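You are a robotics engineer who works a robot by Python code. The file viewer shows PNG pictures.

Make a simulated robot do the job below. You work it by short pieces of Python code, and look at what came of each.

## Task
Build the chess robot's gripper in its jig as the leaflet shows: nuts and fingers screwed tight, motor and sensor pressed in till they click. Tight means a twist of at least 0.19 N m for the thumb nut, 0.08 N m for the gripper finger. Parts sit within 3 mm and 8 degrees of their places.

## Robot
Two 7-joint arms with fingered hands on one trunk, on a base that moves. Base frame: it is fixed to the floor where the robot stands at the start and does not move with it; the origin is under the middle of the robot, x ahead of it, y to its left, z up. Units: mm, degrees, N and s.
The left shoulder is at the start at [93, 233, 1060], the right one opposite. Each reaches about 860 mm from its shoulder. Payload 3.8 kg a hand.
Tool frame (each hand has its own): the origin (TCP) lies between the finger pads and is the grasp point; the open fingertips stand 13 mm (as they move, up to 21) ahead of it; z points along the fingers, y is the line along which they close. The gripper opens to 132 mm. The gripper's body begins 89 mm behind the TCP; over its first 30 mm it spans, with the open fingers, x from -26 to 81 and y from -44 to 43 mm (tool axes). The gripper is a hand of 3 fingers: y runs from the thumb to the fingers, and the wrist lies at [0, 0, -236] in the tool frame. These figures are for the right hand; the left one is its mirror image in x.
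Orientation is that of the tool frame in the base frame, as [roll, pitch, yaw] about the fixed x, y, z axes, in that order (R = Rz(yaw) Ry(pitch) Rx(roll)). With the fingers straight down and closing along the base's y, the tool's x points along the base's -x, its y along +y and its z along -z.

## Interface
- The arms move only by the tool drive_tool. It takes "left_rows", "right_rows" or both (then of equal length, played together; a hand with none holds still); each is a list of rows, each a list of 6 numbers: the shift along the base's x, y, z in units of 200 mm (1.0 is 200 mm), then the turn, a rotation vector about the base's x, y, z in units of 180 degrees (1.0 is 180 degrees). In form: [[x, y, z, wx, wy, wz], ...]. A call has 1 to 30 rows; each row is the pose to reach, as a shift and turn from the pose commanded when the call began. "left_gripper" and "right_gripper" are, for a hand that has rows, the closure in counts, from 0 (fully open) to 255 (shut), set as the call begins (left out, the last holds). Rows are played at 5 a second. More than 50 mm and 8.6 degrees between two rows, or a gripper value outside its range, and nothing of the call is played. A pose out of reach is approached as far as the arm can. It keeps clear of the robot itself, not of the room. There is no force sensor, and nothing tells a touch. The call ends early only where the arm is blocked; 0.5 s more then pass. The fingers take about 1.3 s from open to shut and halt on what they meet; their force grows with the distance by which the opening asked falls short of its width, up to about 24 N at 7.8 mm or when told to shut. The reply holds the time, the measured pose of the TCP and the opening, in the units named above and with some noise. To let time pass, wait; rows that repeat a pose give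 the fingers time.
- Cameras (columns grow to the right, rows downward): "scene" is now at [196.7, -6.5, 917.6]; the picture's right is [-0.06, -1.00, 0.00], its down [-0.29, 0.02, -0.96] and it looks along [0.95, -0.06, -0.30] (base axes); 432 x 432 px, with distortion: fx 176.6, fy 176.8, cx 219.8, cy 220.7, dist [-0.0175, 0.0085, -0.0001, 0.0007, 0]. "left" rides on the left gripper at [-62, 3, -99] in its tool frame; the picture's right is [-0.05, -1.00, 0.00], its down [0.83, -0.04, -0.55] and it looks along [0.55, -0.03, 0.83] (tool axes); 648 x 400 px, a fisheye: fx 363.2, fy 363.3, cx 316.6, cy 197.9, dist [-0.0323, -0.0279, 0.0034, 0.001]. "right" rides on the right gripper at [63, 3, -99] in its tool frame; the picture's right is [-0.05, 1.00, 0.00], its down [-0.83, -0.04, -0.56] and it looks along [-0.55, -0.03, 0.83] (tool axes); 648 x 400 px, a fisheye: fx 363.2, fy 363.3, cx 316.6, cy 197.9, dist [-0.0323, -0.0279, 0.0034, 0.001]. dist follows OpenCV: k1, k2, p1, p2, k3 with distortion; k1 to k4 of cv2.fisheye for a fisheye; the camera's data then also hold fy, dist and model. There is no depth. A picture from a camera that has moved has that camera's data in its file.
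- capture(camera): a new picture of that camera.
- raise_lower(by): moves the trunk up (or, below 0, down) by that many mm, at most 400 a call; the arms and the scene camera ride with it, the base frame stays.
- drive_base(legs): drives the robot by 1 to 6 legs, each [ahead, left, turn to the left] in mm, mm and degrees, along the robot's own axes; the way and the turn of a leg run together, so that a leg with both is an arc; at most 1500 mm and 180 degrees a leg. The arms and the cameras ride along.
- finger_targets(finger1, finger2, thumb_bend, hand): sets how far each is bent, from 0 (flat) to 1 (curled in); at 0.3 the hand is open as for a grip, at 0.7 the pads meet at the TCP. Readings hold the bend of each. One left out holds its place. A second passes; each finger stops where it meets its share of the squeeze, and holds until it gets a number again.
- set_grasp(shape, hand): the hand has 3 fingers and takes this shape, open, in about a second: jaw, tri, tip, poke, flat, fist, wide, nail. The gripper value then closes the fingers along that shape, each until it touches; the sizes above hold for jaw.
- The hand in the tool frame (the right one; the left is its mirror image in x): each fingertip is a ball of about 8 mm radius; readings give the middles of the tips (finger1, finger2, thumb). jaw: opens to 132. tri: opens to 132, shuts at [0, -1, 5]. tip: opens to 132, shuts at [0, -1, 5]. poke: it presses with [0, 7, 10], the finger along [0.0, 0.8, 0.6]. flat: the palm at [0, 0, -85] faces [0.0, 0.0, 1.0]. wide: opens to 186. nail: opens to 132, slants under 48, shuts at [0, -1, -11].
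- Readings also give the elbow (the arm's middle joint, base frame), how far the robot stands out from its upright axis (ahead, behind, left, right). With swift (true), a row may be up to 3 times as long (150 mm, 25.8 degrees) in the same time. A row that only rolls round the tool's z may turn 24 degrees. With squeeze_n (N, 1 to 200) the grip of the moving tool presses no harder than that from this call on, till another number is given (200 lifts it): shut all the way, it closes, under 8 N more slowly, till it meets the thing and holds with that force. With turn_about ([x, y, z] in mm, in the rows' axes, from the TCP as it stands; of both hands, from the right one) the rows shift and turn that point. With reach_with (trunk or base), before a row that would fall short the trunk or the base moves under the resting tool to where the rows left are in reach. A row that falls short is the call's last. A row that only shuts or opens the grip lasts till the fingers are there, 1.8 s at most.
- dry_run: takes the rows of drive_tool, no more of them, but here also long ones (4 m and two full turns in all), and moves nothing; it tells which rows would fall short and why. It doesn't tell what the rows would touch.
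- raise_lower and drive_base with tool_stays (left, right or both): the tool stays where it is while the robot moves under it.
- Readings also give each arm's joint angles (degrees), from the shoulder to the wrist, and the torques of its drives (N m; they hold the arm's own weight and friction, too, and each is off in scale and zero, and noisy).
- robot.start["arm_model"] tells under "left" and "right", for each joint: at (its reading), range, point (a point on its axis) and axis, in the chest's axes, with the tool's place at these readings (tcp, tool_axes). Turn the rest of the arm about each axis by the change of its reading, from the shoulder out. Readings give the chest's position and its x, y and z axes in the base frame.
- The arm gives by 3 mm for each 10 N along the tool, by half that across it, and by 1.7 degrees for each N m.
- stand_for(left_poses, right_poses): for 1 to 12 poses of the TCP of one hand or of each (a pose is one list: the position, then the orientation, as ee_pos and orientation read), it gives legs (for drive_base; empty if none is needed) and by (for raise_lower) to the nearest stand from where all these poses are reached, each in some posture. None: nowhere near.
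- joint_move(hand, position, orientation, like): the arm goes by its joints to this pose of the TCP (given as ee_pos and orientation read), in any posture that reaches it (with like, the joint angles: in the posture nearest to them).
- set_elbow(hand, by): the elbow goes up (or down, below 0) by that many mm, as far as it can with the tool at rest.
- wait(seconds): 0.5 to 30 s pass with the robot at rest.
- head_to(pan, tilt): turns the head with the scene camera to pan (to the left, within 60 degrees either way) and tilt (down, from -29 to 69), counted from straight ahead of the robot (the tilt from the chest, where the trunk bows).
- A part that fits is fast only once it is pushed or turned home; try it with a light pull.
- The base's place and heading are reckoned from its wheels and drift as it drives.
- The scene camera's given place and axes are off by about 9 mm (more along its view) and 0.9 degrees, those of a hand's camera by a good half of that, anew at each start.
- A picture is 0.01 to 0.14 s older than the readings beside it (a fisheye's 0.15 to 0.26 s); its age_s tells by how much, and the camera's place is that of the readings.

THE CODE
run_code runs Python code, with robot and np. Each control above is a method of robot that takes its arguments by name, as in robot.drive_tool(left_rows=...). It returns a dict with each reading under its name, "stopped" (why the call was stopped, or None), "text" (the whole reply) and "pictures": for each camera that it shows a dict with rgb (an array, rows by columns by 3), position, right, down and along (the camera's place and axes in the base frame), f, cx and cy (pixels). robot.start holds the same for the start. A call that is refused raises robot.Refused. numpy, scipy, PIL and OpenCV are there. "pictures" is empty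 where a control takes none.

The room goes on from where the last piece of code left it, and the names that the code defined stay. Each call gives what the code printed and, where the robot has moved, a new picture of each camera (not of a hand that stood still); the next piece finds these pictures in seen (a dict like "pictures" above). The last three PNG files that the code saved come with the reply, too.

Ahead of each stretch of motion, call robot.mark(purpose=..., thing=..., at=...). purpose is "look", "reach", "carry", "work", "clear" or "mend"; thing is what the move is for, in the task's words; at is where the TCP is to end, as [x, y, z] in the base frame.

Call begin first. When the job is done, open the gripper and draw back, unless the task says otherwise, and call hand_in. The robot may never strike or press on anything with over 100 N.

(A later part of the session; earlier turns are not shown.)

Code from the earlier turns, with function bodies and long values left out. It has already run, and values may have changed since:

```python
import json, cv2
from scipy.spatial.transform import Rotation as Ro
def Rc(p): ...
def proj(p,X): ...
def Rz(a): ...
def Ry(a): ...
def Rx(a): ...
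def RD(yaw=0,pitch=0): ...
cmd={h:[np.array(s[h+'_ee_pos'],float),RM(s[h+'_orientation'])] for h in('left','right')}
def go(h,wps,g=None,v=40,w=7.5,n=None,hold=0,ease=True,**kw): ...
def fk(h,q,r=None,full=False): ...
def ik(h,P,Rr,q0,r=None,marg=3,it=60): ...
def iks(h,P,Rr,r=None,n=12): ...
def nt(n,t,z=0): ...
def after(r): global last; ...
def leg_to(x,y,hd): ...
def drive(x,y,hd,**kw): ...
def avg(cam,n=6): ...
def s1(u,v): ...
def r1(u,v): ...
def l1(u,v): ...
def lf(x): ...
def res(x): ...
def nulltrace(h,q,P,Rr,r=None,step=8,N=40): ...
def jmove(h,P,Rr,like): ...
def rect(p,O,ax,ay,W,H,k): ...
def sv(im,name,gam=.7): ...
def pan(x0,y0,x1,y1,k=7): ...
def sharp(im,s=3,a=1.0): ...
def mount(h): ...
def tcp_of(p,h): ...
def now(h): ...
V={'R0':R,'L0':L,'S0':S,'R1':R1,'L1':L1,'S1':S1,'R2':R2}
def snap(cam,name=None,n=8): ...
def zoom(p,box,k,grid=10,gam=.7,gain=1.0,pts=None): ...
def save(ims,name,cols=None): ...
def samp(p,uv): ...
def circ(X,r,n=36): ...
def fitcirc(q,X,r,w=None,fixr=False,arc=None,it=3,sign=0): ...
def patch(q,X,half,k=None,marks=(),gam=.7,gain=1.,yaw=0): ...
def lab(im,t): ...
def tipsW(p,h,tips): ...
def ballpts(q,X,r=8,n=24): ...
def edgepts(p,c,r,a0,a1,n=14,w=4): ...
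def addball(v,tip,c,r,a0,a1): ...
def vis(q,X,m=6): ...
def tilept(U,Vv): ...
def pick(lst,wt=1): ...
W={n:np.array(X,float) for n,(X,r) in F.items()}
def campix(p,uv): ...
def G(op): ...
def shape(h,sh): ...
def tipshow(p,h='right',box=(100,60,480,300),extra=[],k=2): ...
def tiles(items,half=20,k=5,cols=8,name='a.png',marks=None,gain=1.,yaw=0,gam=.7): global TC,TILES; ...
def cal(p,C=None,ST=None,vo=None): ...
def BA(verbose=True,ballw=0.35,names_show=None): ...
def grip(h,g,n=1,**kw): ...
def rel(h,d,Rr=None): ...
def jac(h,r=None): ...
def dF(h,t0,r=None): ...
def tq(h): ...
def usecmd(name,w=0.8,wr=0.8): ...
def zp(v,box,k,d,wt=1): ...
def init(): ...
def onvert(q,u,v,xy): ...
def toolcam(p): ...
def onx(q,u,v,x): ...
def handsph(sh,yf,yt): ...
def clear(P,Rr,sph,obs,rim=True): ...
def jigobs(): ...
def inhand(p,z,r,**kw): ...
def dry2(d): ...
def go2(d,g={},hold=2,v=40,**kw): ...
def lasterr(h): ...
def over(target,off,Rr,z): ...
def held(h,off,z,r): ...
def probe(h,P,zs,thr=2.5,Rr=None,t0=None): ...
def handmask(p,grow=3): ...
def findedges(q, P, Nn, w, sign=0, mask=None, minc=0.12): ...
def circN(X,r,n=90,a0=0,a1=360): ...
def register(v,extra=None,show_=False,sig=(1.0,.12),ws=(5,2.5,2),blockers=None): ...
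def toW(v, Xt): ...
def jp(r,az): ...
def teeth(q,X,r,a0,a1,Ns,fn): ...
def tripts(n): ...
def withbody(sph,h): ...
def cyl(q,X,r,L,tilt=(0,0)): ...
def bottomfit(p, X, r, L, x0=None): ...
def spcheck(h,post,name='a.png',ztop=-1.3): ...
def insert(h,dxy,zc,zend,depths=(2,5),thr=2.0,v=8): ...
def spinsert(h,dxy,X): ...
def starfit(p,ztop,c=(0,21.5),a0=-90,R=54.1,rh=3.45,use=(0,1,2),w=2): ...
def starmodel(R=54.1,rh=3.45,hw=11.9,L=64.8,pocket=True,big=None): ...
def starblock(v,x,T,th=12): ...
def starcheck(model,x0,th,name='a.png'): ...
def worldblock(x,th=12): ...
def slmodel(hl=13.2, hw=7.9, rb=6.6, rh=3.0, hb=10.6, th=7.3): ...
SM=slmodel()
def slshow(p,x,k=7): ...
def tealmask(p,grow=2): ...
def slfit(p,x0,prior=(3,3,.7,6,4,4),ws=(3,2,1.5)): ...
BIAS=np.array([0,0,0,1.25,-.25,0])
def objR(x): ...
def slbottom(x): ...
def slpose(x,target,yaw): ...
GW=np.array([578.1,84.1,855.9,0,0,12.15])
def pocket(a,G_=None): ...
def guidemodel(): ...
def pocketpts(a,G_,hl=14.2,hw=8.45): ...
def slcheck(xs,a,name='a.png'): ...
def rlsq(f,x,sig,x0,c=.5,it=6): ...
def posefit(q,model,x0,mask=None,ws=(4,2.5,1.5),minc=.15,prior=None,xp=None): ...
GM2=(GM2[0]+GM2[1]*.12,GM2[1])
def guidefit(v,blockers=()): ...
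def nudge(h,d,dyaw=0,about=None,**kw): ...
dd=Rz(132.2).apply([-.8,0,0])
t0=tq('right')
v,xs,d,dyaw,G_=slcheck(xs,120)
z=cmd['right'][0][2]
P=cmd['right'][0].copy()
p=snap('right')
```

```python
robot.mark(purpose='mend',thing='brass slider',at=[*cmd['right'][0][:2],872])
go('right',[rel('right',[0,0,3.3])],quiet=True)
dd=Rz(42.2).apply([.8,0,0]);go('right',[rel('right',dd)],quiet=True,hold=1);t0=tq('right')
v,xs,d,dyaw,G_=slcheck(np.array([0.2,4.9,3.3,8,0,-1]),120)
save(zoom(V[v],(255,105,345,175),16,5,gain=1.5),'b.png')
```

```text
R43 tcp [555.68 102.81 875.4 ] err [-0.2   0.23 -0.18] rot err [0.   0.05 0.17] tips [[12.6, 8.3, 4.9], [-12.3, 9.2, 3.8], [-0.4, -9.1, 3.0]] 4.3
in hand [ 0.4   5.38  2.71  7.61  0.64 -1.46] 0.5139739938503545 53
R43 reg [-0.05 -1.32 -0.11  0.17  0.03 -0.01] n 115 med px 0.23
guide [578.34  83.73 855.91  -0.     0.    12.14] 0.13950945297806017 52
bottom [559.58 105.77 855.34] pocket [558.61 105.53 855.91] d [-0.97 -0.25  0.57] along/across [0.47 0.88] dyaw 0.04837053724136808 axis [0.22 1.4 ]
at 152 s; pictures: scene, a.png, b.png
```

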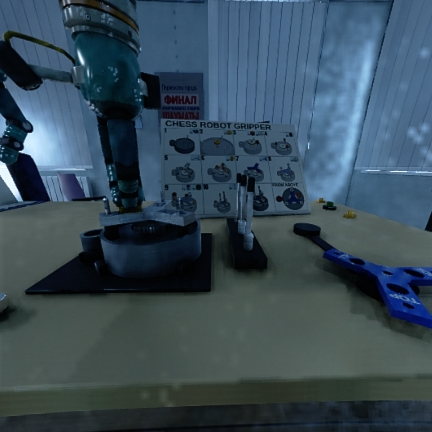

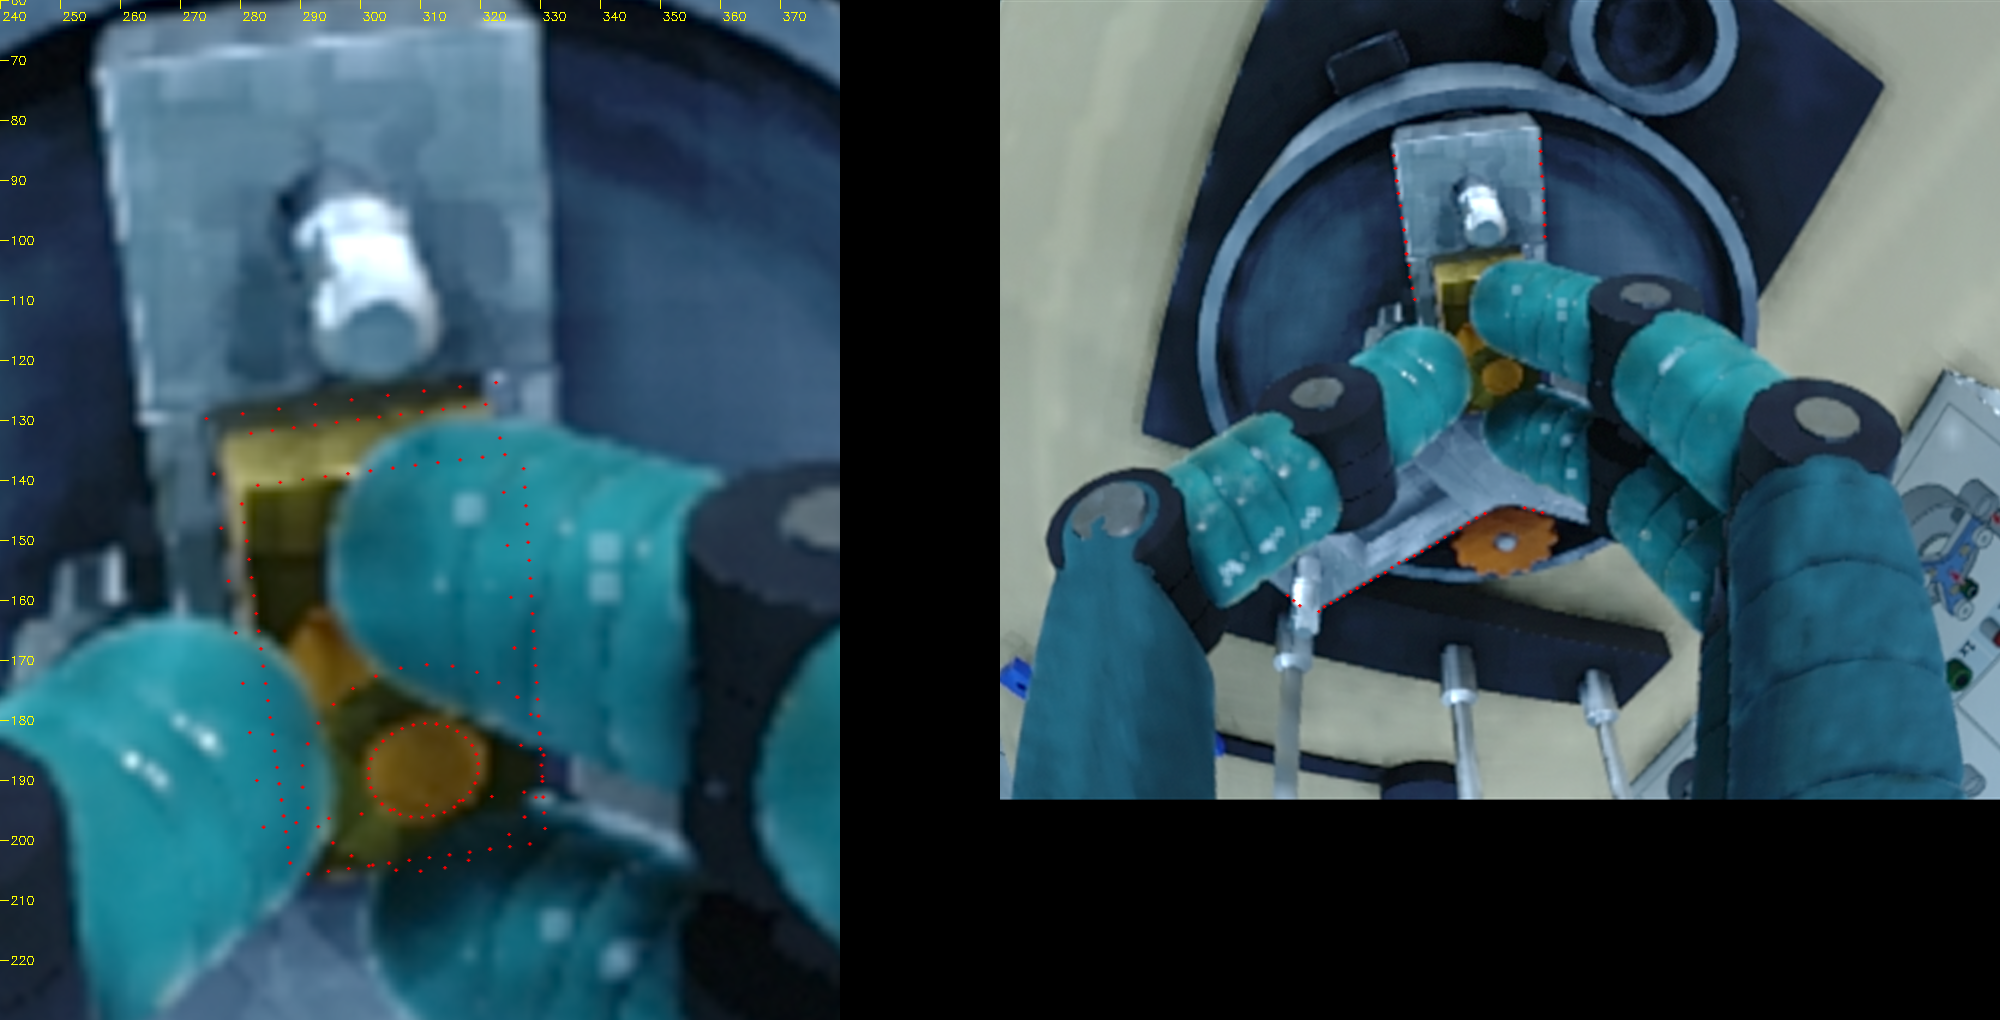

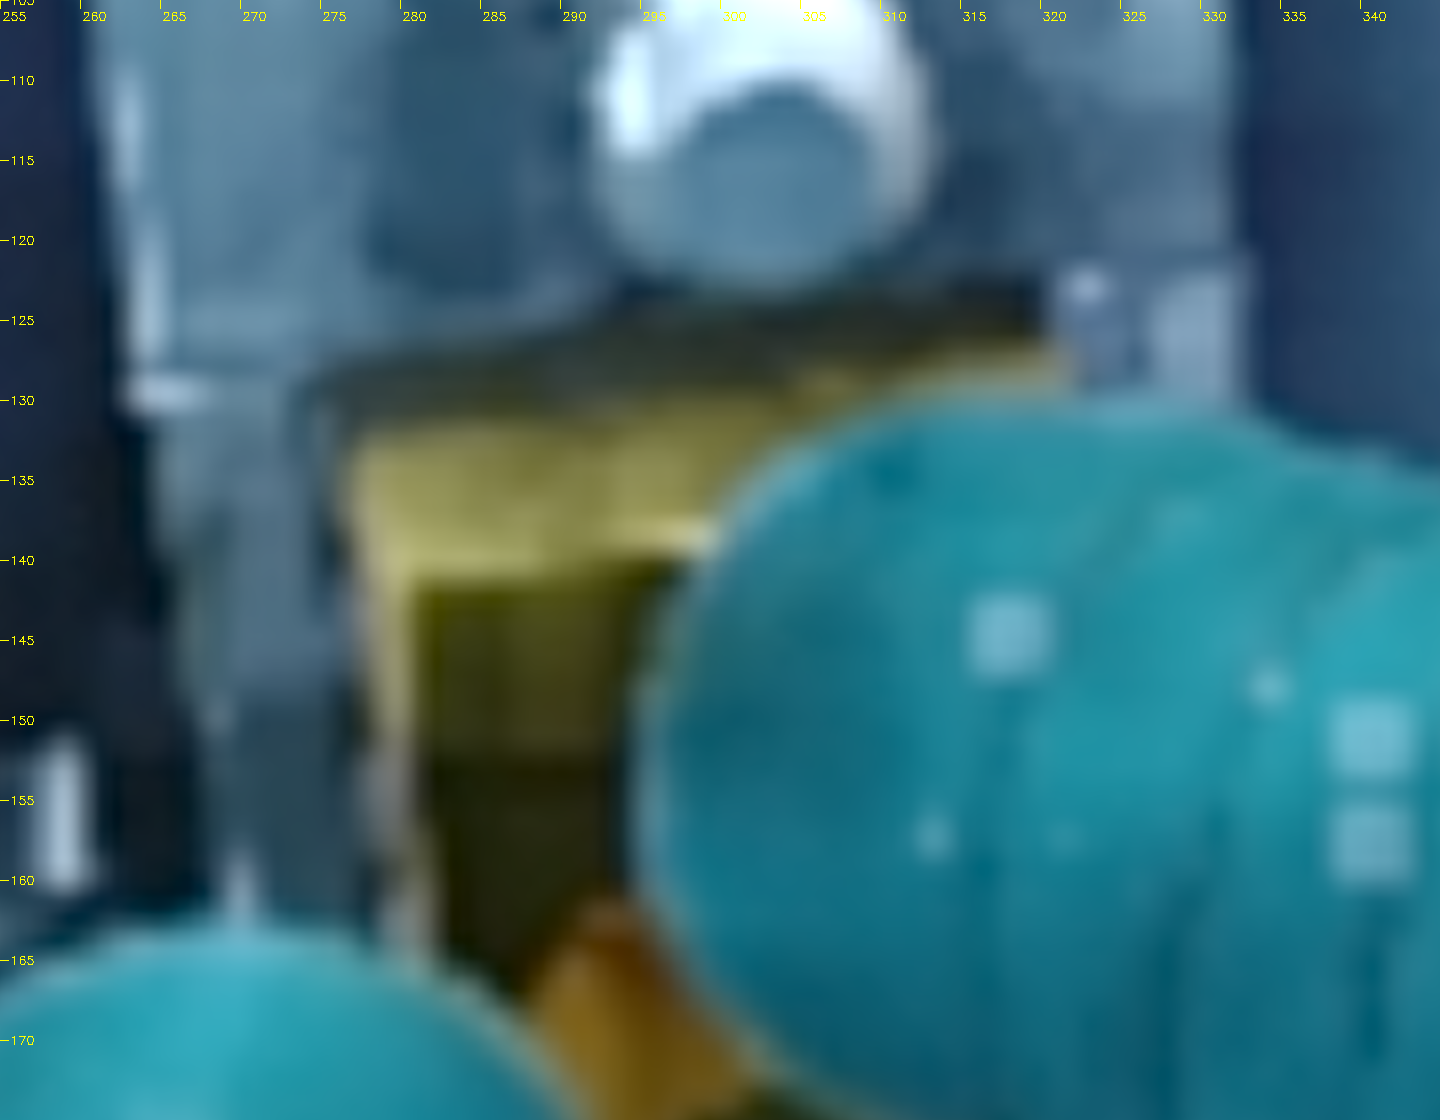

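```python
P=cmd['right'][0]+Rz(42.2).apply([-.3,0,0])+Rz(132.2).apply([.3,0,0]);z=P[2]
ok=probe('right',P,[z-1.5,z-3],t0=t0,thr=2.2)
p=snap('right');print(slfit(p,np.array([0.2,4.9,3.3,8,0,-1]))[:2]);save([zoom(V[v],(255,105,345,215),9,10,gain=1.5),zoom(p,(255,105,345,215),9,10,gain=1.5)],'a.png')
save(zoom(snap('scene'),(90,170,170,240),10,10,gain=1.5),'b.png')
```

```text
z 874.0719334036035 F 0.7 read [ 0.64 -0.11  0.33] cam [0.43 0.38 0.36]
z 872.5719334036035 F 0.8 read [ 1.94 -0.61  1.13] cam [ 0.53  0.05 -0.07]
R44 tcp [556.   102.65 872.51] err [ 0.53  0.05 -0.07] rot err [0.12 0.18 0.21] tips [[12.6, 7.7, 5.8], [-12.3, 9.2, 3.8], [-0.4, -9.1, 3.0]] 4.3
(array([ 0.47,  5.57,  2.68,  8.23, -0.88, -2.23]), np.float64(0.41468010862090965))
S15
at 153 s; pictures: scene, a.png, b.png
```

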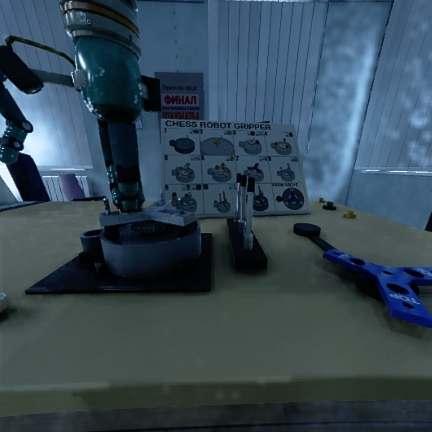

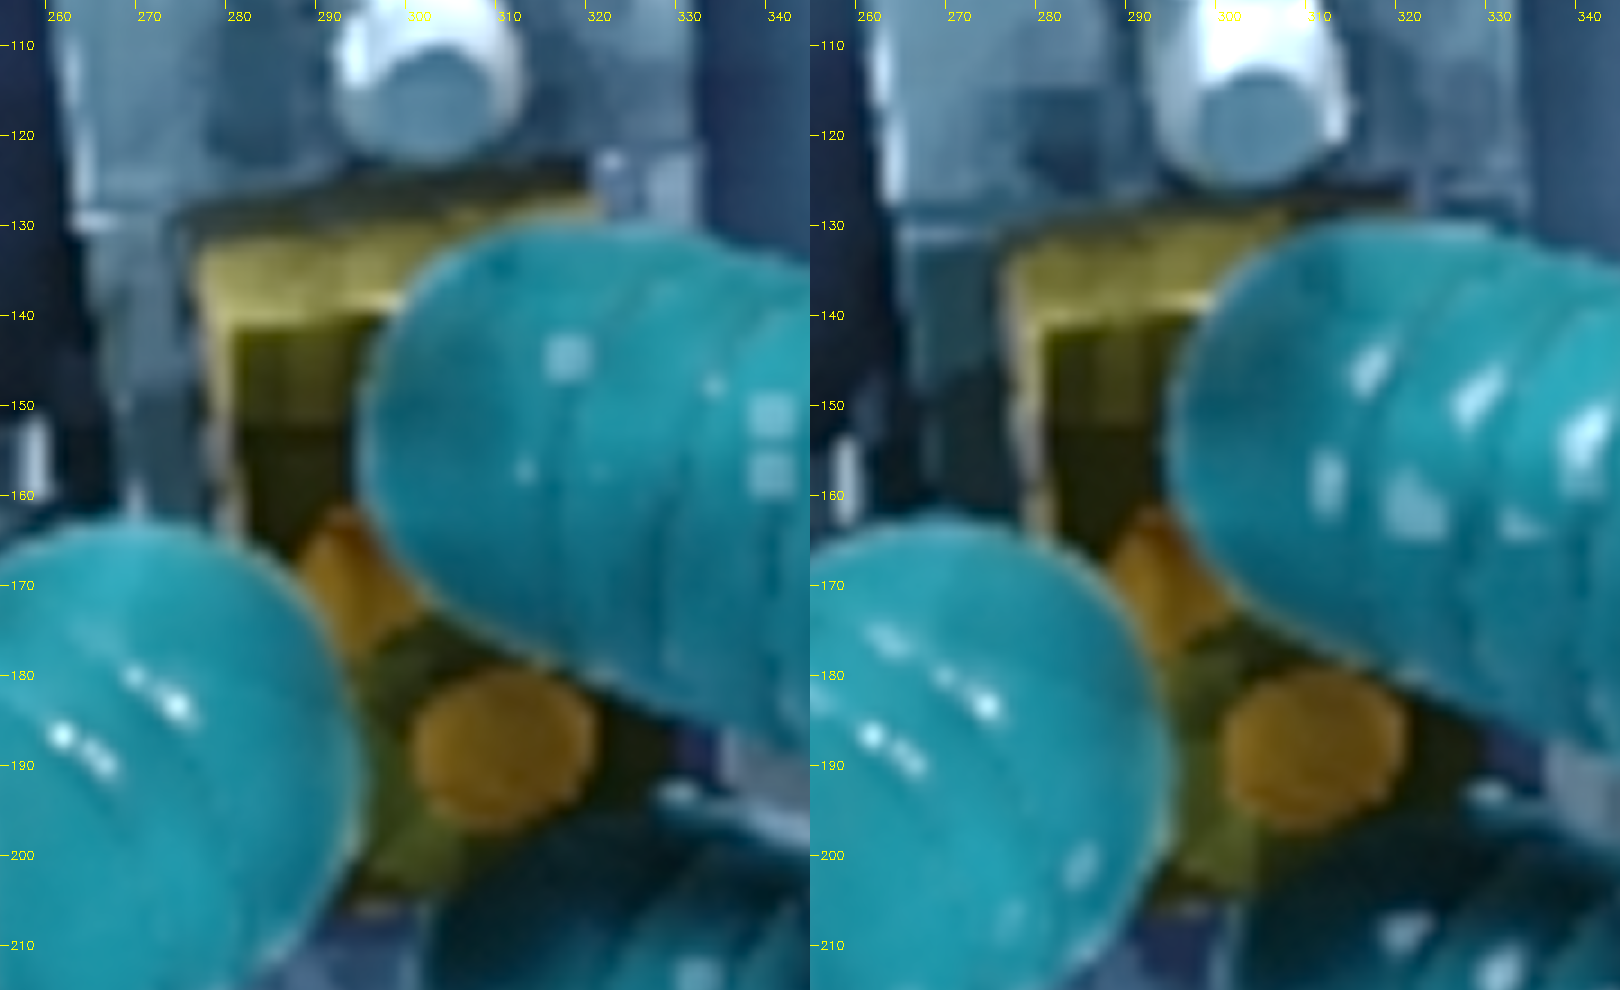

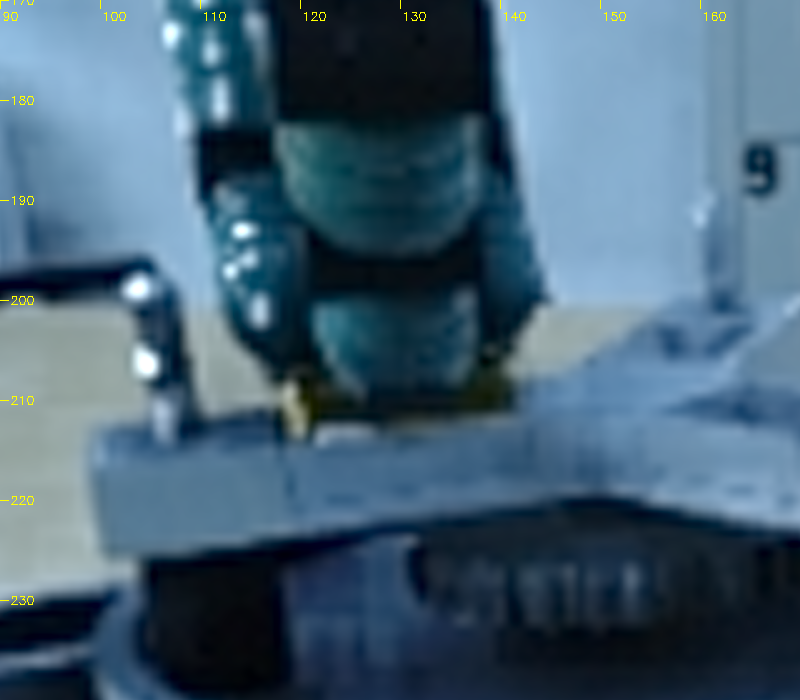

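```python
probe('right',P,[z-4.3],t0=t0)
robot.mark(purpose='clear',thing='brass slider',at=[556,103,915])
grip('right',G(17),quiet=True,squeeze_n=200)
go('right',[rel('right',[0,0,42],RD(-48))],v=20,hold=2)
p=snap('right');v=p['name'];usecmd(v,.6,.5);register(v,blockers=worldblock(GW));G_=guidefit(v)[0];print(G_);q=cal(p)
for z in(864,865,866,867): print(z,fitcirc(q,[*pocket(120,G_)[:2],z],3,w=2))
save(patch(q,pocket(120,G_),22,16,yaw=132.2,marks=[pocketpts(120,G_)],gain=1.3),'a.png')
save(zoom(snap('scene'),(90,170,170,240),10,10,gain=1.5),'b.png')
```

```text
z 871.2719334036035 F 0.5 read [1.44 0.09 0.83] cam [-0.34  0.31  0.44]
t 155.7 stopped None
  right [555.3, 102.7, 913.1] [179.9, 0.2, 132.2] open 16.4 q [133.0, 28.7, -77.0, 92.8, 104.9, -89.8, 64.0] err [-0.16  0.09 -0.17]
R45 tcp [553.76 102.5  913.71] err [-1.7  -0.1   0.44] rot err [-0.06 -0.22  0.22] tips [[12.0, 17.1, 4.7], [-11.7, 16.5, 5.2], [0.6, -18.3, 4.1]] 16.4
R45 reg [ 0.38 -0.92 -0.76  0.   -0.01 -0.  ] n 125 med px 0.23
[578.59  83.55 855.91   0.     0.    12.02]
864 (array([559.53, 104.55, 864.  ]), np.float64(3.1092934822635994), np.float64(0.07132266739085838))
865 (array([559.25, 104.89, 865.  ]), np.float64(3.087474018452407), np.float64(0.07419548216020777))
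866 (array([559.  , 105.25, 866.  ]), np.float64(3.073353952780052), np.float64(0.06036620669422398))
867 (array([558.72, 105.59, 867.  ]), np.float64(3.052890706460754), np.float64(0.061584768947136936))
S16
at 156 s; pictures: scene, right, a.png, b.png
```

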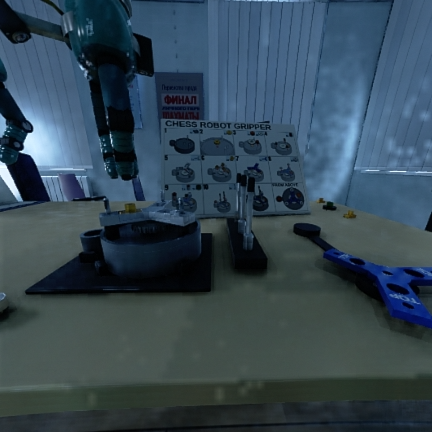

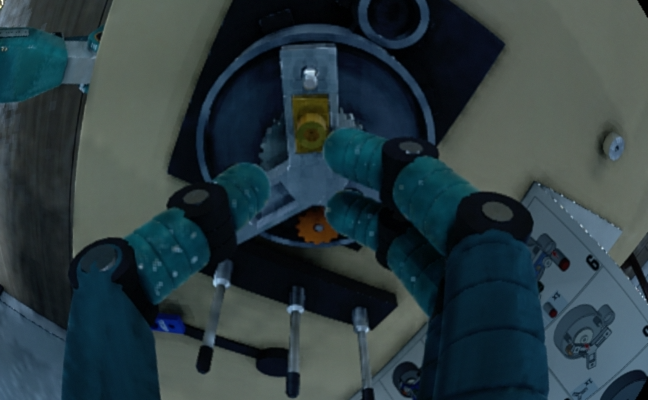

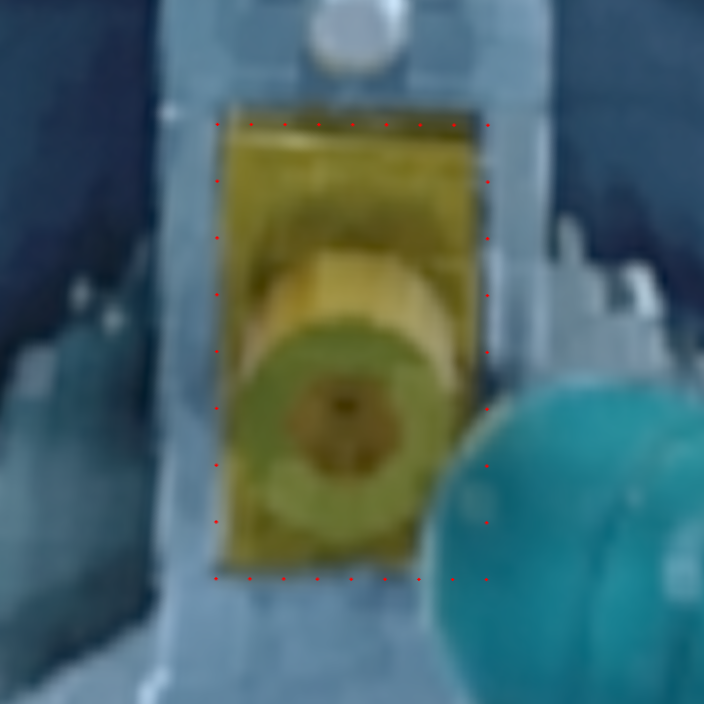

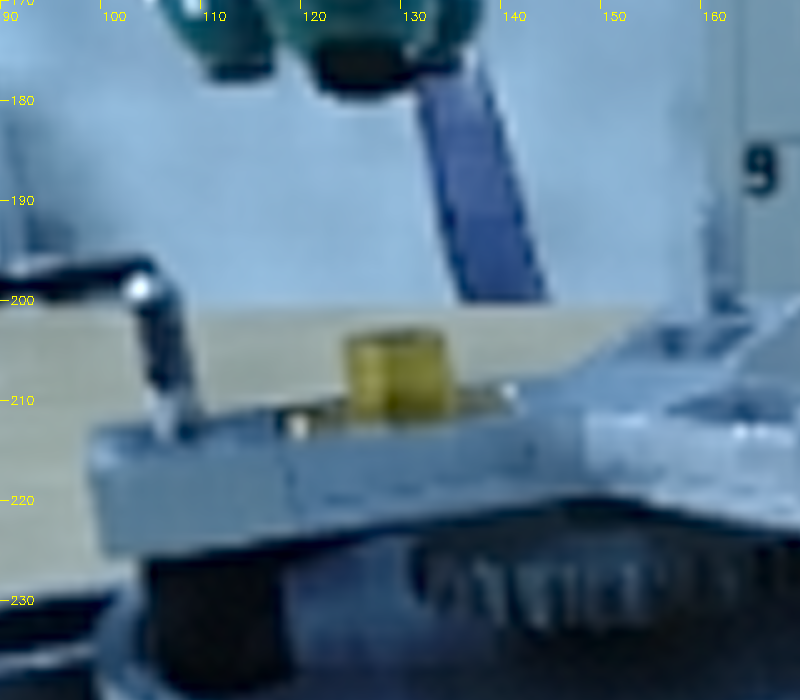

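```python
TILT=6
def slgrasp(X,yaw,dz=0,ztop=798.2):
    Rh=RD(yaw)*Rx(-TILT);return np.array([X[0],X[1],ztop+dz])-Rh.apply([0,3.6,2.9]),Rh
Pr,Rr=slgrasp(W['sl2'],-64,24)
wp=[([600,40,942],RD(-50)),([760,-200,940],RD(-58)),(Pr+[-8,5,60],Rr),(Pr,Rr)]
if dry2({'right':wp+[slgrasp(W['sl2'],-64)]}):
    robot.mark(purpose='reach',thing='brass slider',at=[Pr[0],Pr[1],801])
    go('right',wp,g=G(27),v=35,hold=2)
    p=snap('right');v=p['name'];usecmd(v,.6,.5);q=cal(p)
    X,r_,e=fitcirc(q,[*W['sl2'][:2],798.2],3,w=2);print(X,r_)
    save([patch(q,[X[0],X[1],787.6],20,20,yaw=-64,marks=[[X[0],X[1],787.6]])],'a.png')
```

```text
every row is in reach
t 160.0 stopped None
  right [877.4, -327.3, 824.7] [174.3, -0.1, 116.0] open 25.8 q [107.3, 75.5, -78.9, 69.2, 98.0, -79.2, 5.0] err [ 0.13 -0.88 -0.01]
R46 tcp [ 877.46 -327.37  824.53] err [ 0.19 -0.95 -0.18] rot err [-0.01  0.3   0.02] tips [[12.6, 21.6, 4.8], [-11.8, 22.3, 5.3], [-0.3, -22.5, 4.2]] 25.8
[ 882.41 -323.18  798.2 ] 2.9777635770486146
at 160 s; pictures: scene, right, a.png
```

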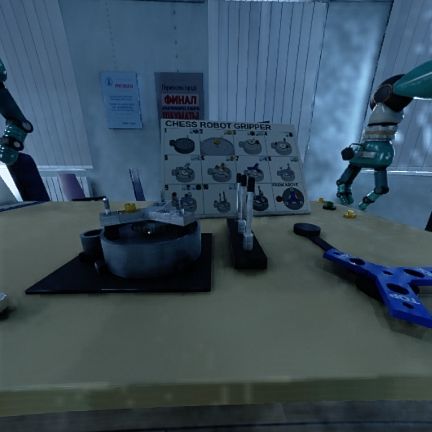

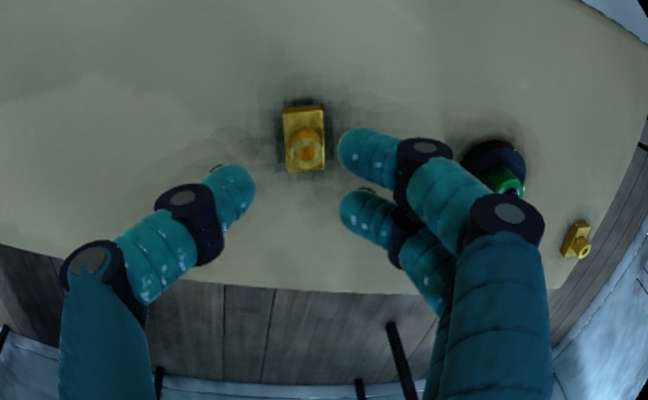

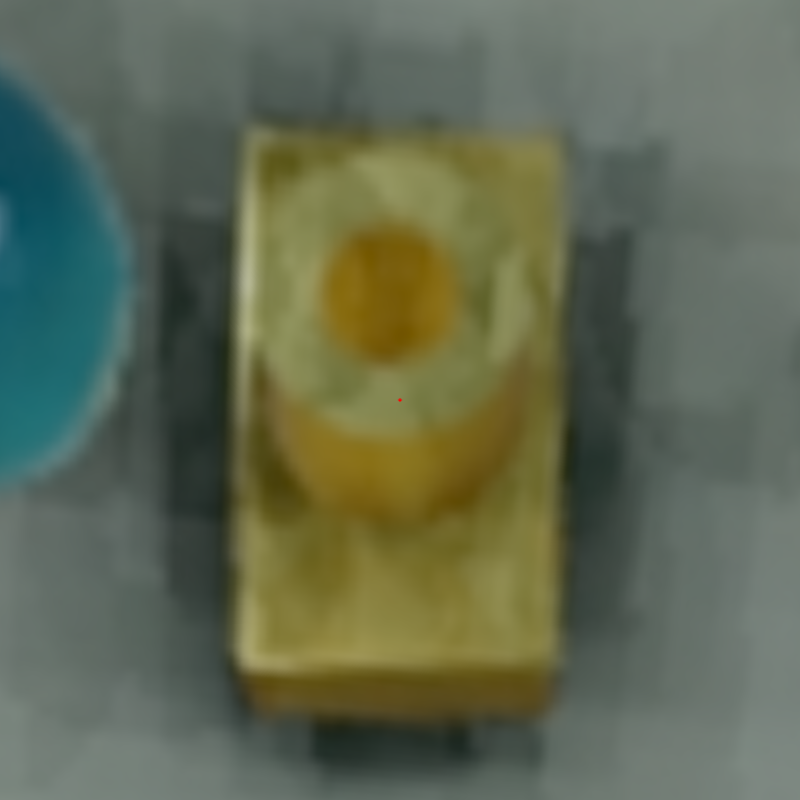

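```python
Pr,Rr=slgrasp(X,-64.7)
go('right',[(Pr,Rr)],v=10,hold=1,quiet=True)
p=snap('right');x0,e,uv=slfit(p,np.array([0,3.6,3,6,0,0]),prior=(3,3,.7,2,2,4));print(x0,e);a=slshow(p,x0)
grip('right',255,squeeze_n=6,n=2)
robot.mark(purpose='carry',thing='brass slider',at=[*jp(29.4,0),872])
go('right',[rel('right',[0,0,25])],v=8,hold=1,quiet=True)
p=snap('right');xs,e,uv=slfit(p,x0,prior=(3,3,.4,4,2,3));print(xs,e);save([a,slshow(p,xs)],'a.png')
```

```text
R47 tcp [ 877.73 -324.66  799.76] err [-1.16  0.17 -0.95] rot err [0.06 0.15 0.19] tips [[12.6, 21.6, 4.8], [-11.8, 22.3, 5.3], [-0.3, -22.5, 4.2]] 25.8
[0.45 3.29 3.45 5.81 0.06 0.16] 0.22126297080926655
t 162.7 stopped None
  right [879.3, -325.0, 802.1] [174.2, -0.1, 115.4] open 3.9 q [104.9, 74.4, -78.9, 69.1, 97.2, -76.7, 5.9] err [ 0.4  -0.16  1.39]
R48 tcp [ 877.49 -325.82  824.58] err [-1.41 -0.98 -1.12] rot err [0.07 0.09 0.24] tips [[11.9, 8.1, 4.0], [-12.1, 11.4, 5.0], [0.0, -9.1, 3.0]] 3.5
[ 0.1   3.75  3.45  6.96 -0.3   0.77] 0.40093589812040853
at 164 s; pictures: scene, right, a.png
```

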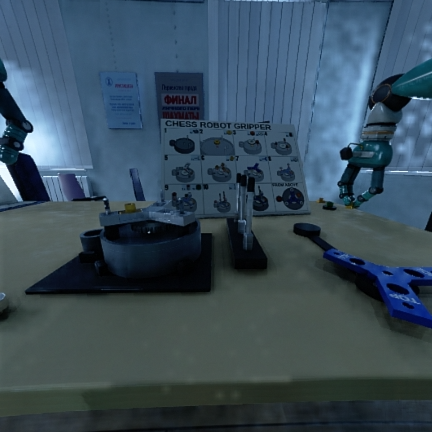

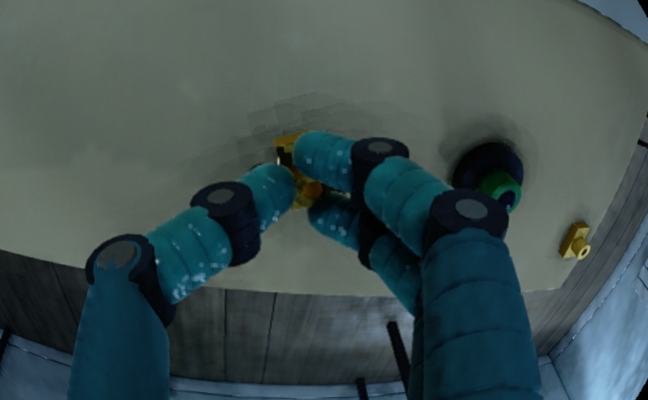

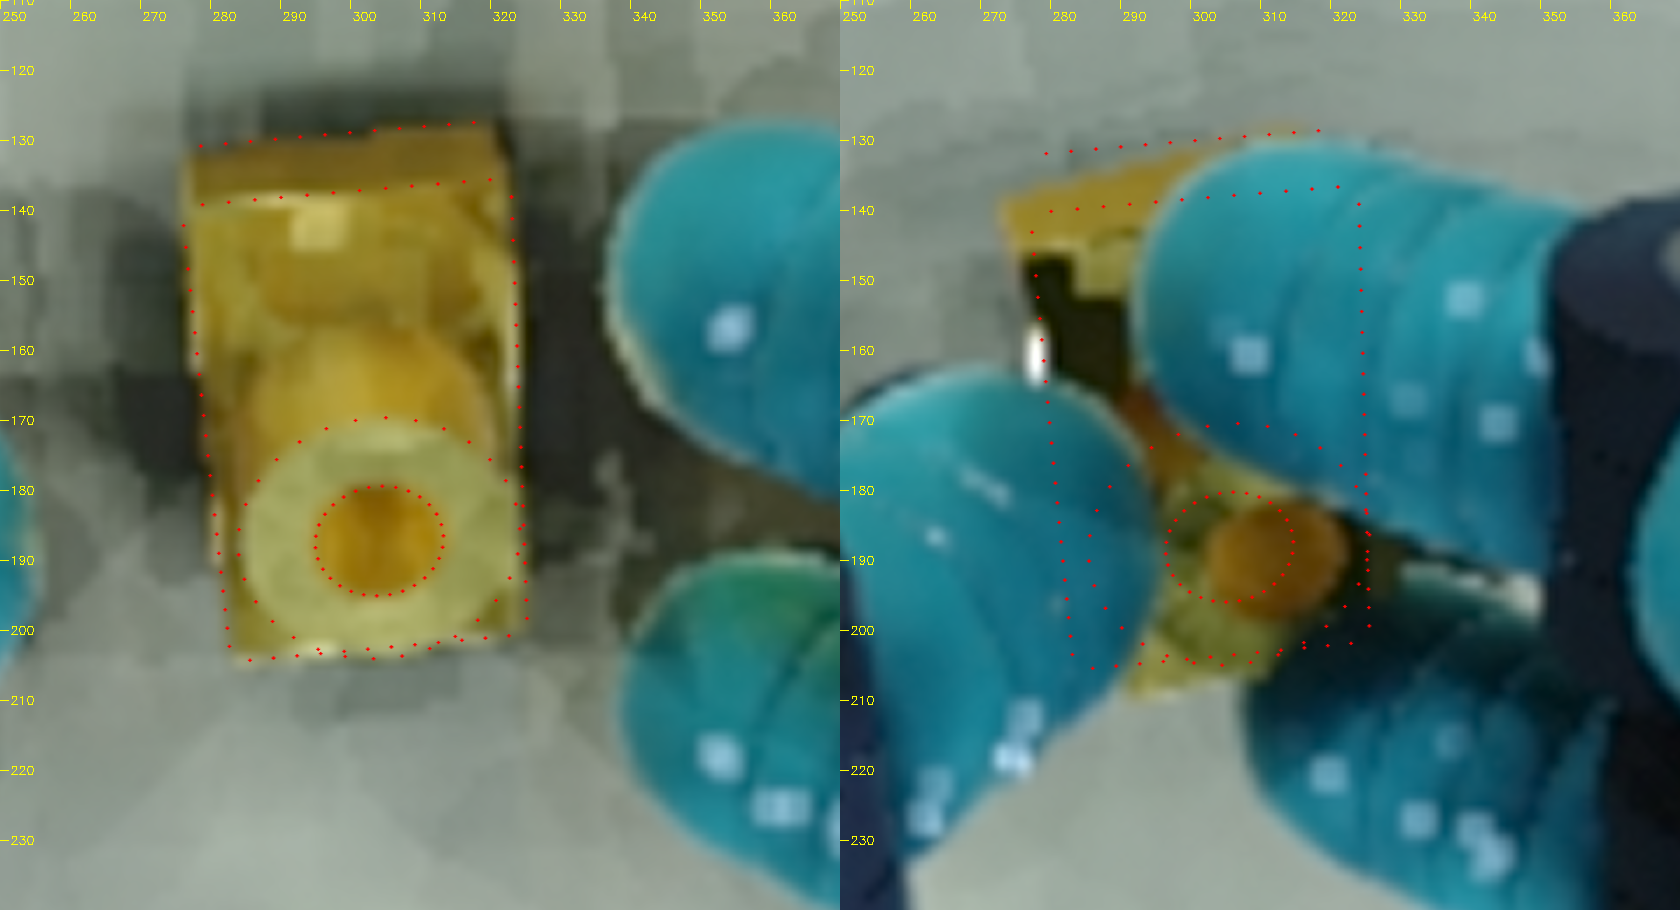

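```python
def slcorner(p,d,x0):
    C={'nbl':[13.2,-7.9,17.9],'ntl':[13.2,-7.9,10.6],'hole':[0,0,0],'ftl':[-13.2,-7.9,10.6],'nbr':[13.2,7.9,17.9]}
    P=np.array([C[k] for k in d]);uv=np.array(list(d.values()));q=toolcam(p)
    x,e=rlsq(lambda x:(proj(q,(Rx(x[3])*Ry(x[4])*Rz(x[5])).apply(P)+x[:3])-uv).ravel(),x0,[5,5,.8,15,5,15],np.array(x0,float),c=2,it=10);print(x,e);return x
x1=slcorner(p,{'nbl':(272.5,139),'ntl':(275.5,146.8),'hole':(312.5,190),'ftl':(291,210),'nbr':(316,127.5)},[0,5,3,12,0,-5])
xs,e,uv=slfit(p,x1,prior=(3,3,.4,4,2,3));print(xs,e);save([slshow(p,x1),slshow(p,xs)],'a.png')
```

```text
[-0.34  5.97  2.96 13.94  0.02 -6.58] [ 0.04 -0.33  0.07  0.36 -0.07 -0.17 -0.    0.12 -0.04  0.01]
[-0.49  5.94  2.92 11.38  0.34 -7.74] 0.3549187532347615
at 164 s; pictures: a.png
```

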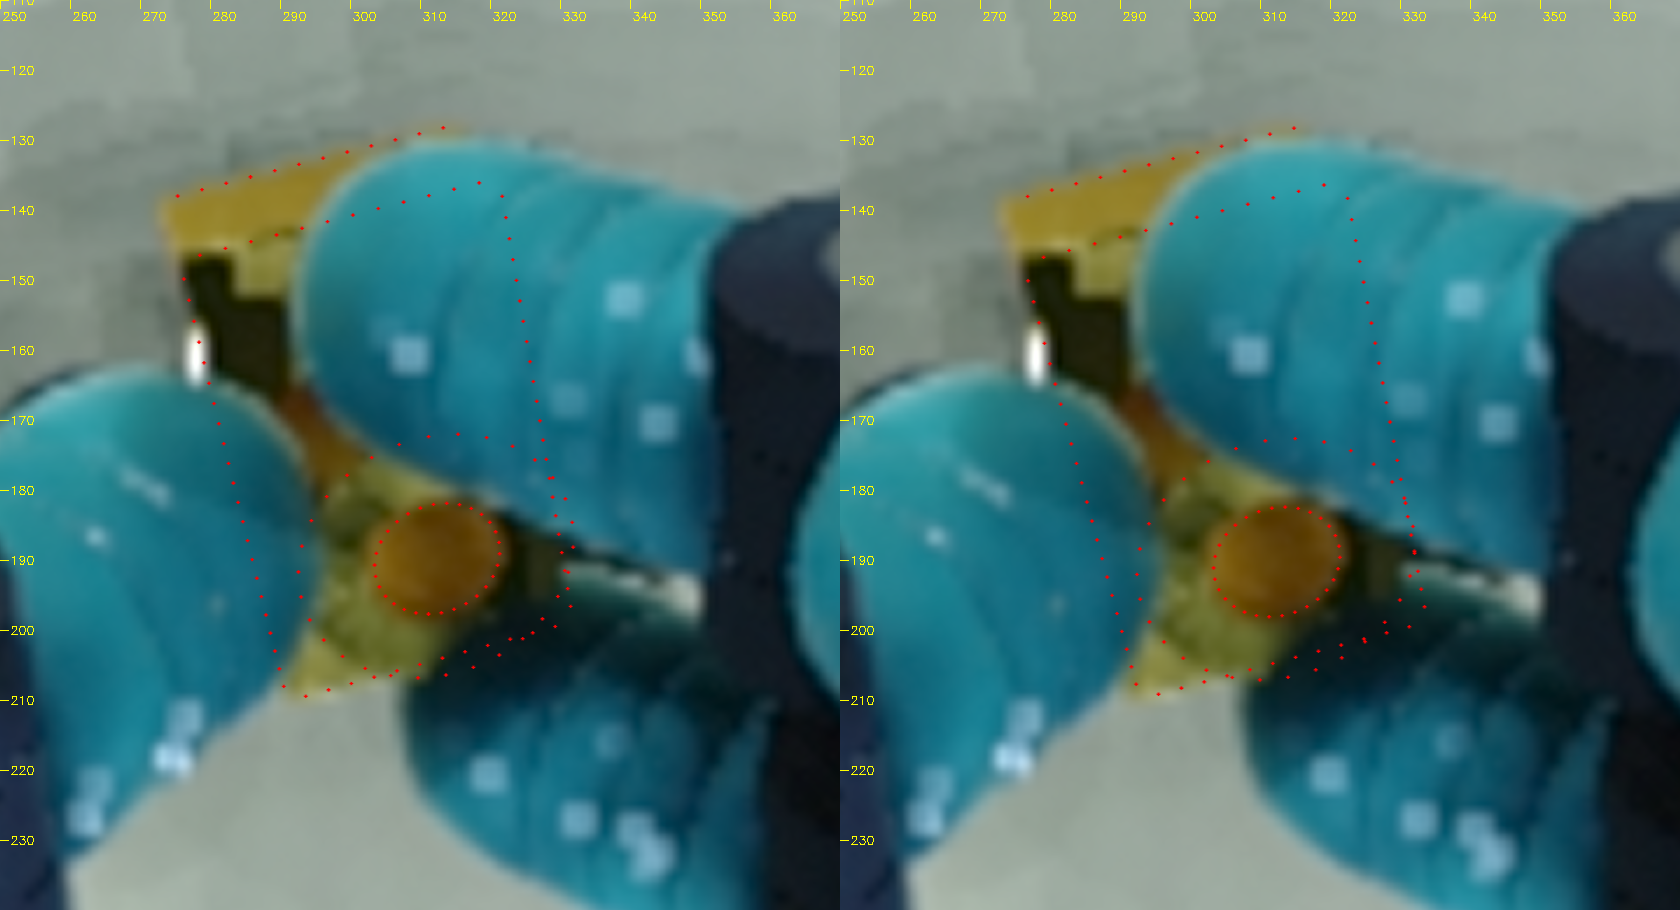

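```python
BIAS[:]=0;xs=x1.copy();GW=np.array([577.95,84.35,856.1,0,0,12.15])
def pocket(a,G_=None):
    G_=GW if G_ is None else G_;return G_[:3]+Rz(G_[5]+a).apply([29.9,0,0])
Pp,Rp=slpose(xs,pocket(0)+[0,0,22],12.15);print(Pp,Rp.as_euler('xyz',degrees=True))
wp=[rel('right',[-5,0,50]),([770,-190,945],RD(-35)*Rx(-9)),([640,30,945],RD(0)*Rx(-13)),(Pp+[0,-4,18],Rp),(Pp,Rp)]
def slview(a,x,name='a.png'):
    p=snap('right');v=p['name'];usecmd(v,.6,.5)
    blk=[toW(v,np.array([[i,j,k] for i in(-15,15) for j in(-9,14) for k in(2,23)],float))]
    register(v,blockers=blk+worldblock(GW));G_,e,uvg=guidefit(v,blk);print('guide',G_,e,len(uvg))
    b=toW(v,slbottom(x));Rw=Ro.from_matrix(Rc(cal(p))@Rc(toolcam(p)).T)*objR(x);ax=Rw.apply([1,0,0]);dyaw=((G_[5]+a)-np.degrees(np.arctan2(ax[1],ax[0]))+90)%180-90
    d=pocket(a,G_)-b;print('bottom',b,'d',d,'along/across',Rz(-G_[5]-a).apply(d)[:2],'dyaw',dyaw,'axis',np.degrees(Rw.apply([0,0,1])[:2]))
    C=np.array([[13.2,-7.9,17.9],[13.2,-7.9,10.6],[0,0,0],[-13.2,-7.9,10.6],[13.2,7.9,17.9]])
    save([zoom(p,(250,90,350,220),9,10,gain=1.5,pts=np.vstack([proj(toolcam(p),objR(x).apply(C)+x[:3]),proj(cal(p),pocketpts(a,G_,14.3,8.4))])),zoom(p,(250,90,350,220),9,10,gain=1.5)],name)
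    return v,d,dyaw,G_,b
if dry2({'right':wp}):
    go('right',wp,v=32,hold=2)
    v,d,dyaw,G_,b=slview(0,xs)
```

```text
[607.47  84.14 897.44] [ 166.06    0.02 -174.43]
every row is in reach
t 168.5 stopped None
  right [609.1, 85.6, 896.8] [165.9, 0.2, -174.7] open 3.3 q [122.2, 41.1, -72.2, 100.4, 97.4, -79.3, 4.3] err [ 1.63  1.46 -0.64]
R49 tcp [607.74  84.09 896.49] err [ 0.27 -0.04 -0.95] rot err [ 0.12 -0.18 -0.22] tips [[12.0, 6.8, 4.2], [-12.1, 11.4, 5.0], [0.6, -7.5, 2.4]] 3.3
R49 reg [ 0.14  0.27 -0.27  0.02 -0.01  0.  ] n 79 med px 0.24
guide [578.43  83.83 856.11  -0.     0.    12.25] 0.22137045326857807 62
bottom [607.49  90.96 877.47] d [  0.16  -0.78 -21.36] along/across [-0.01 -0.8 ] dyaw 0.21073810460376308 axis [0.1  0.08]
at 169 s; pictures: scene, right, a.png
```

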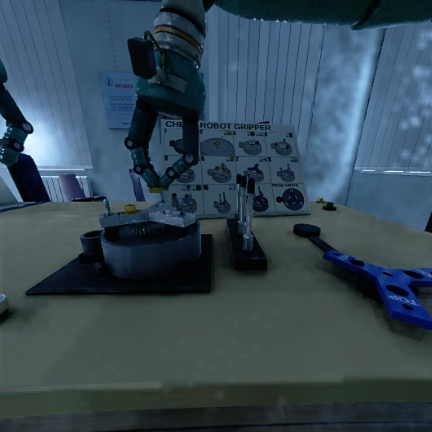

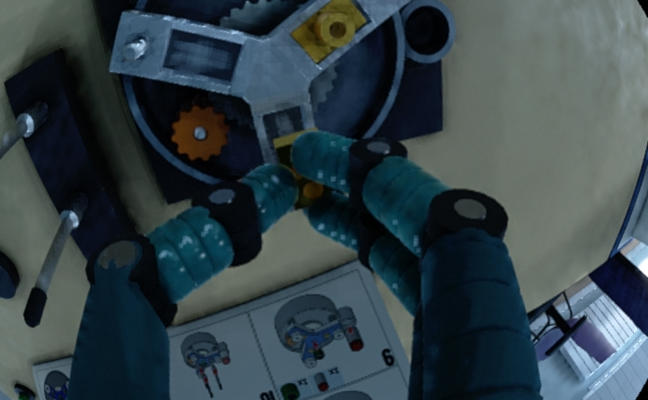

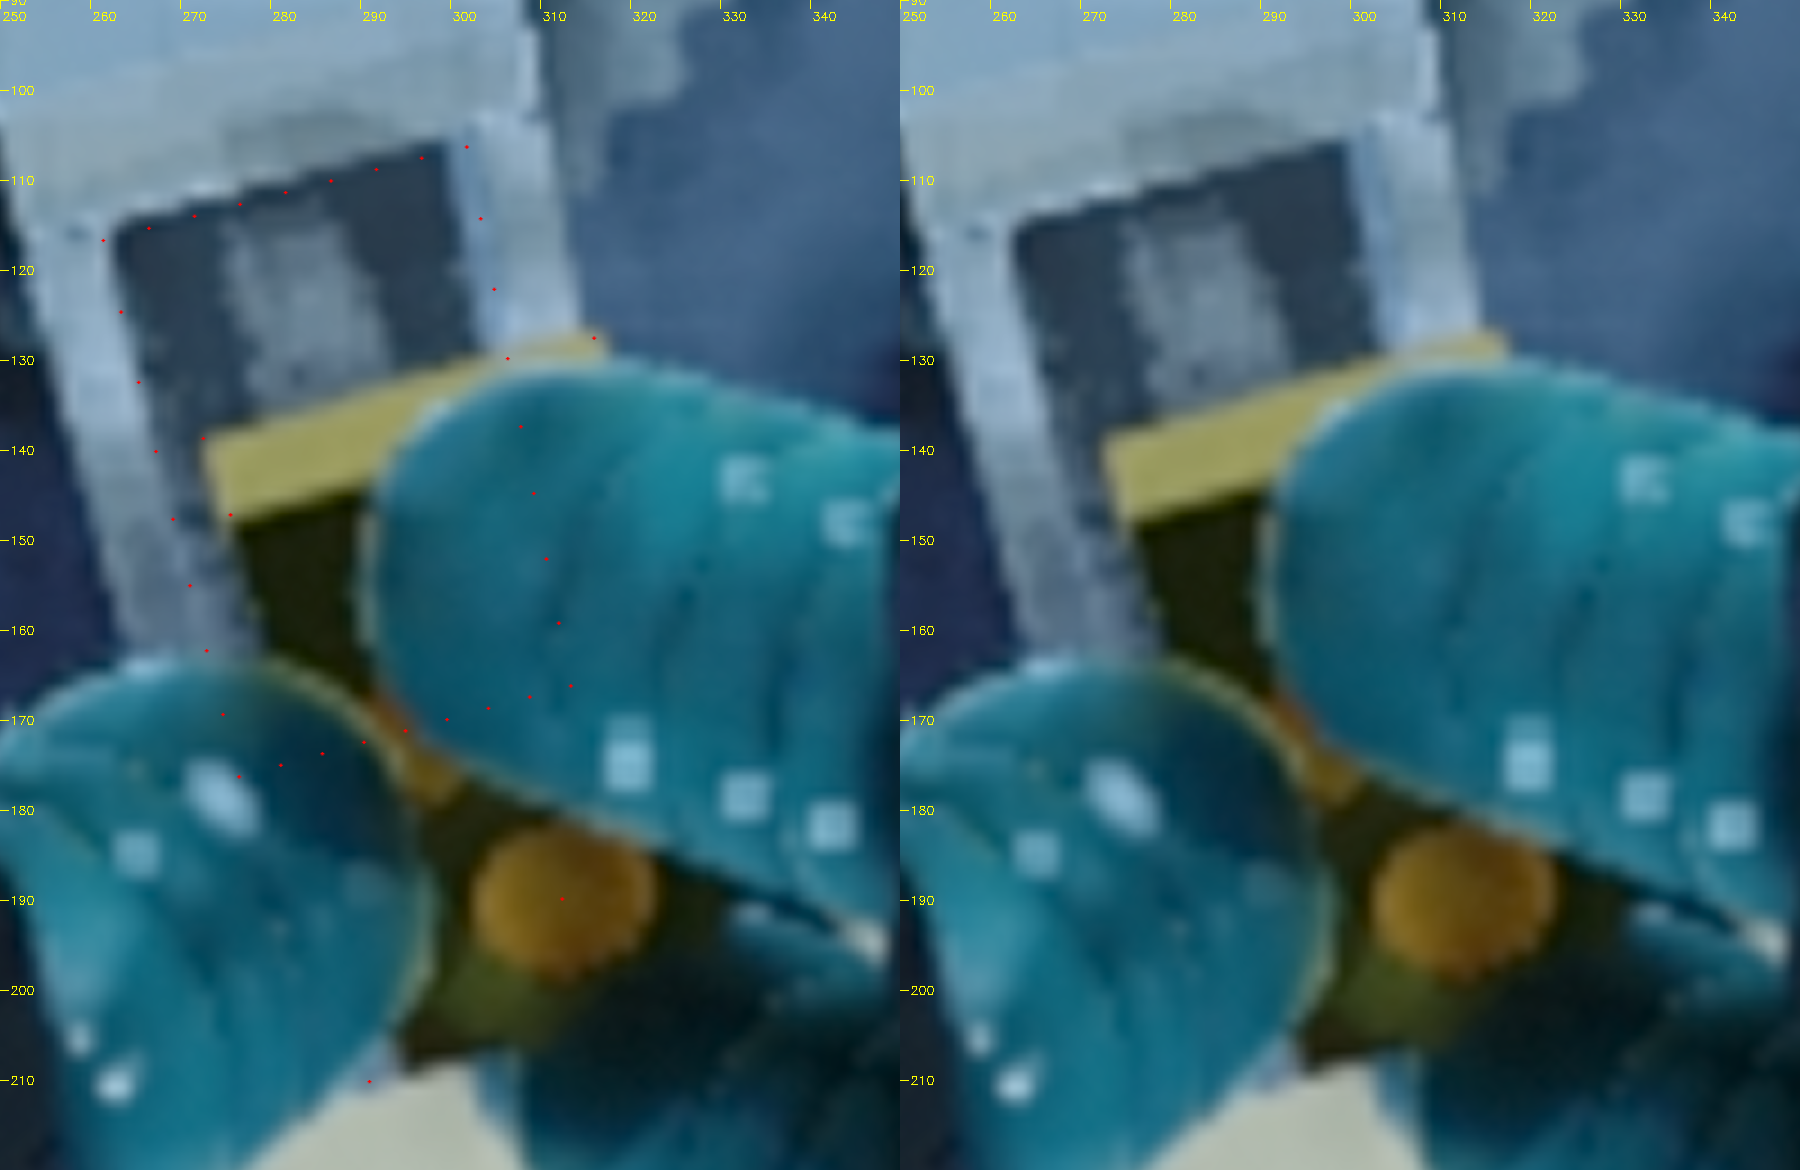

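```python
GW=np.array([578.4,83.85,856.1,0,0,12.15])
x2=slcorner(V[v],{'nbl':(272.4,138.8),'ntl':(275.4,148.0),'hole':(312.5,190),'nbr':(316.8,127)},xs)
xs=(xs+x2)/2;b=toW(v,slbottom(xs));d=pocket(0,G_)-b;print(d)
nudge('right',[d[0],d[1],d[2]+1.5],0,v=7,hold=1,quiet=True);t0=tq('right')
v,d,dyaw,G_,b=slview(0,xs)
```

```text
[-0.4   5.99  2.83 12.45  0.97 -8.31] [ 0.46  0.06 -0.03 -0.22  0.02  0.2  -0.45 -0.05]
[  0.3   -1.   -21.43]
R50 tcp [606.45  83.43 876.33] err [-1.32  0.3  -1.18] rot err [ 0.14 -0.2  -0.14] tips [[12.0, 6.8, 4.2], [-12.1, 11.4, 5.0], [0.6, -7.5, 2.4]] 3.3
R50 reg [ 0.76  0.17 -0.23  0.02 -0.03 -0.  ] n 65 med px 0.22
guide [578.39  84.   856.1   -0.     0.    12.29] 0.23407458627594785 63
bottom [607.67  90.2  857.59] d [-0.06  0.17 -1.49] along/across [-0.03  0.18] dyaw -0.6618286193714766 axis [-0.41  0.78]
at 170 s; pictures: scene, right, a.png
```

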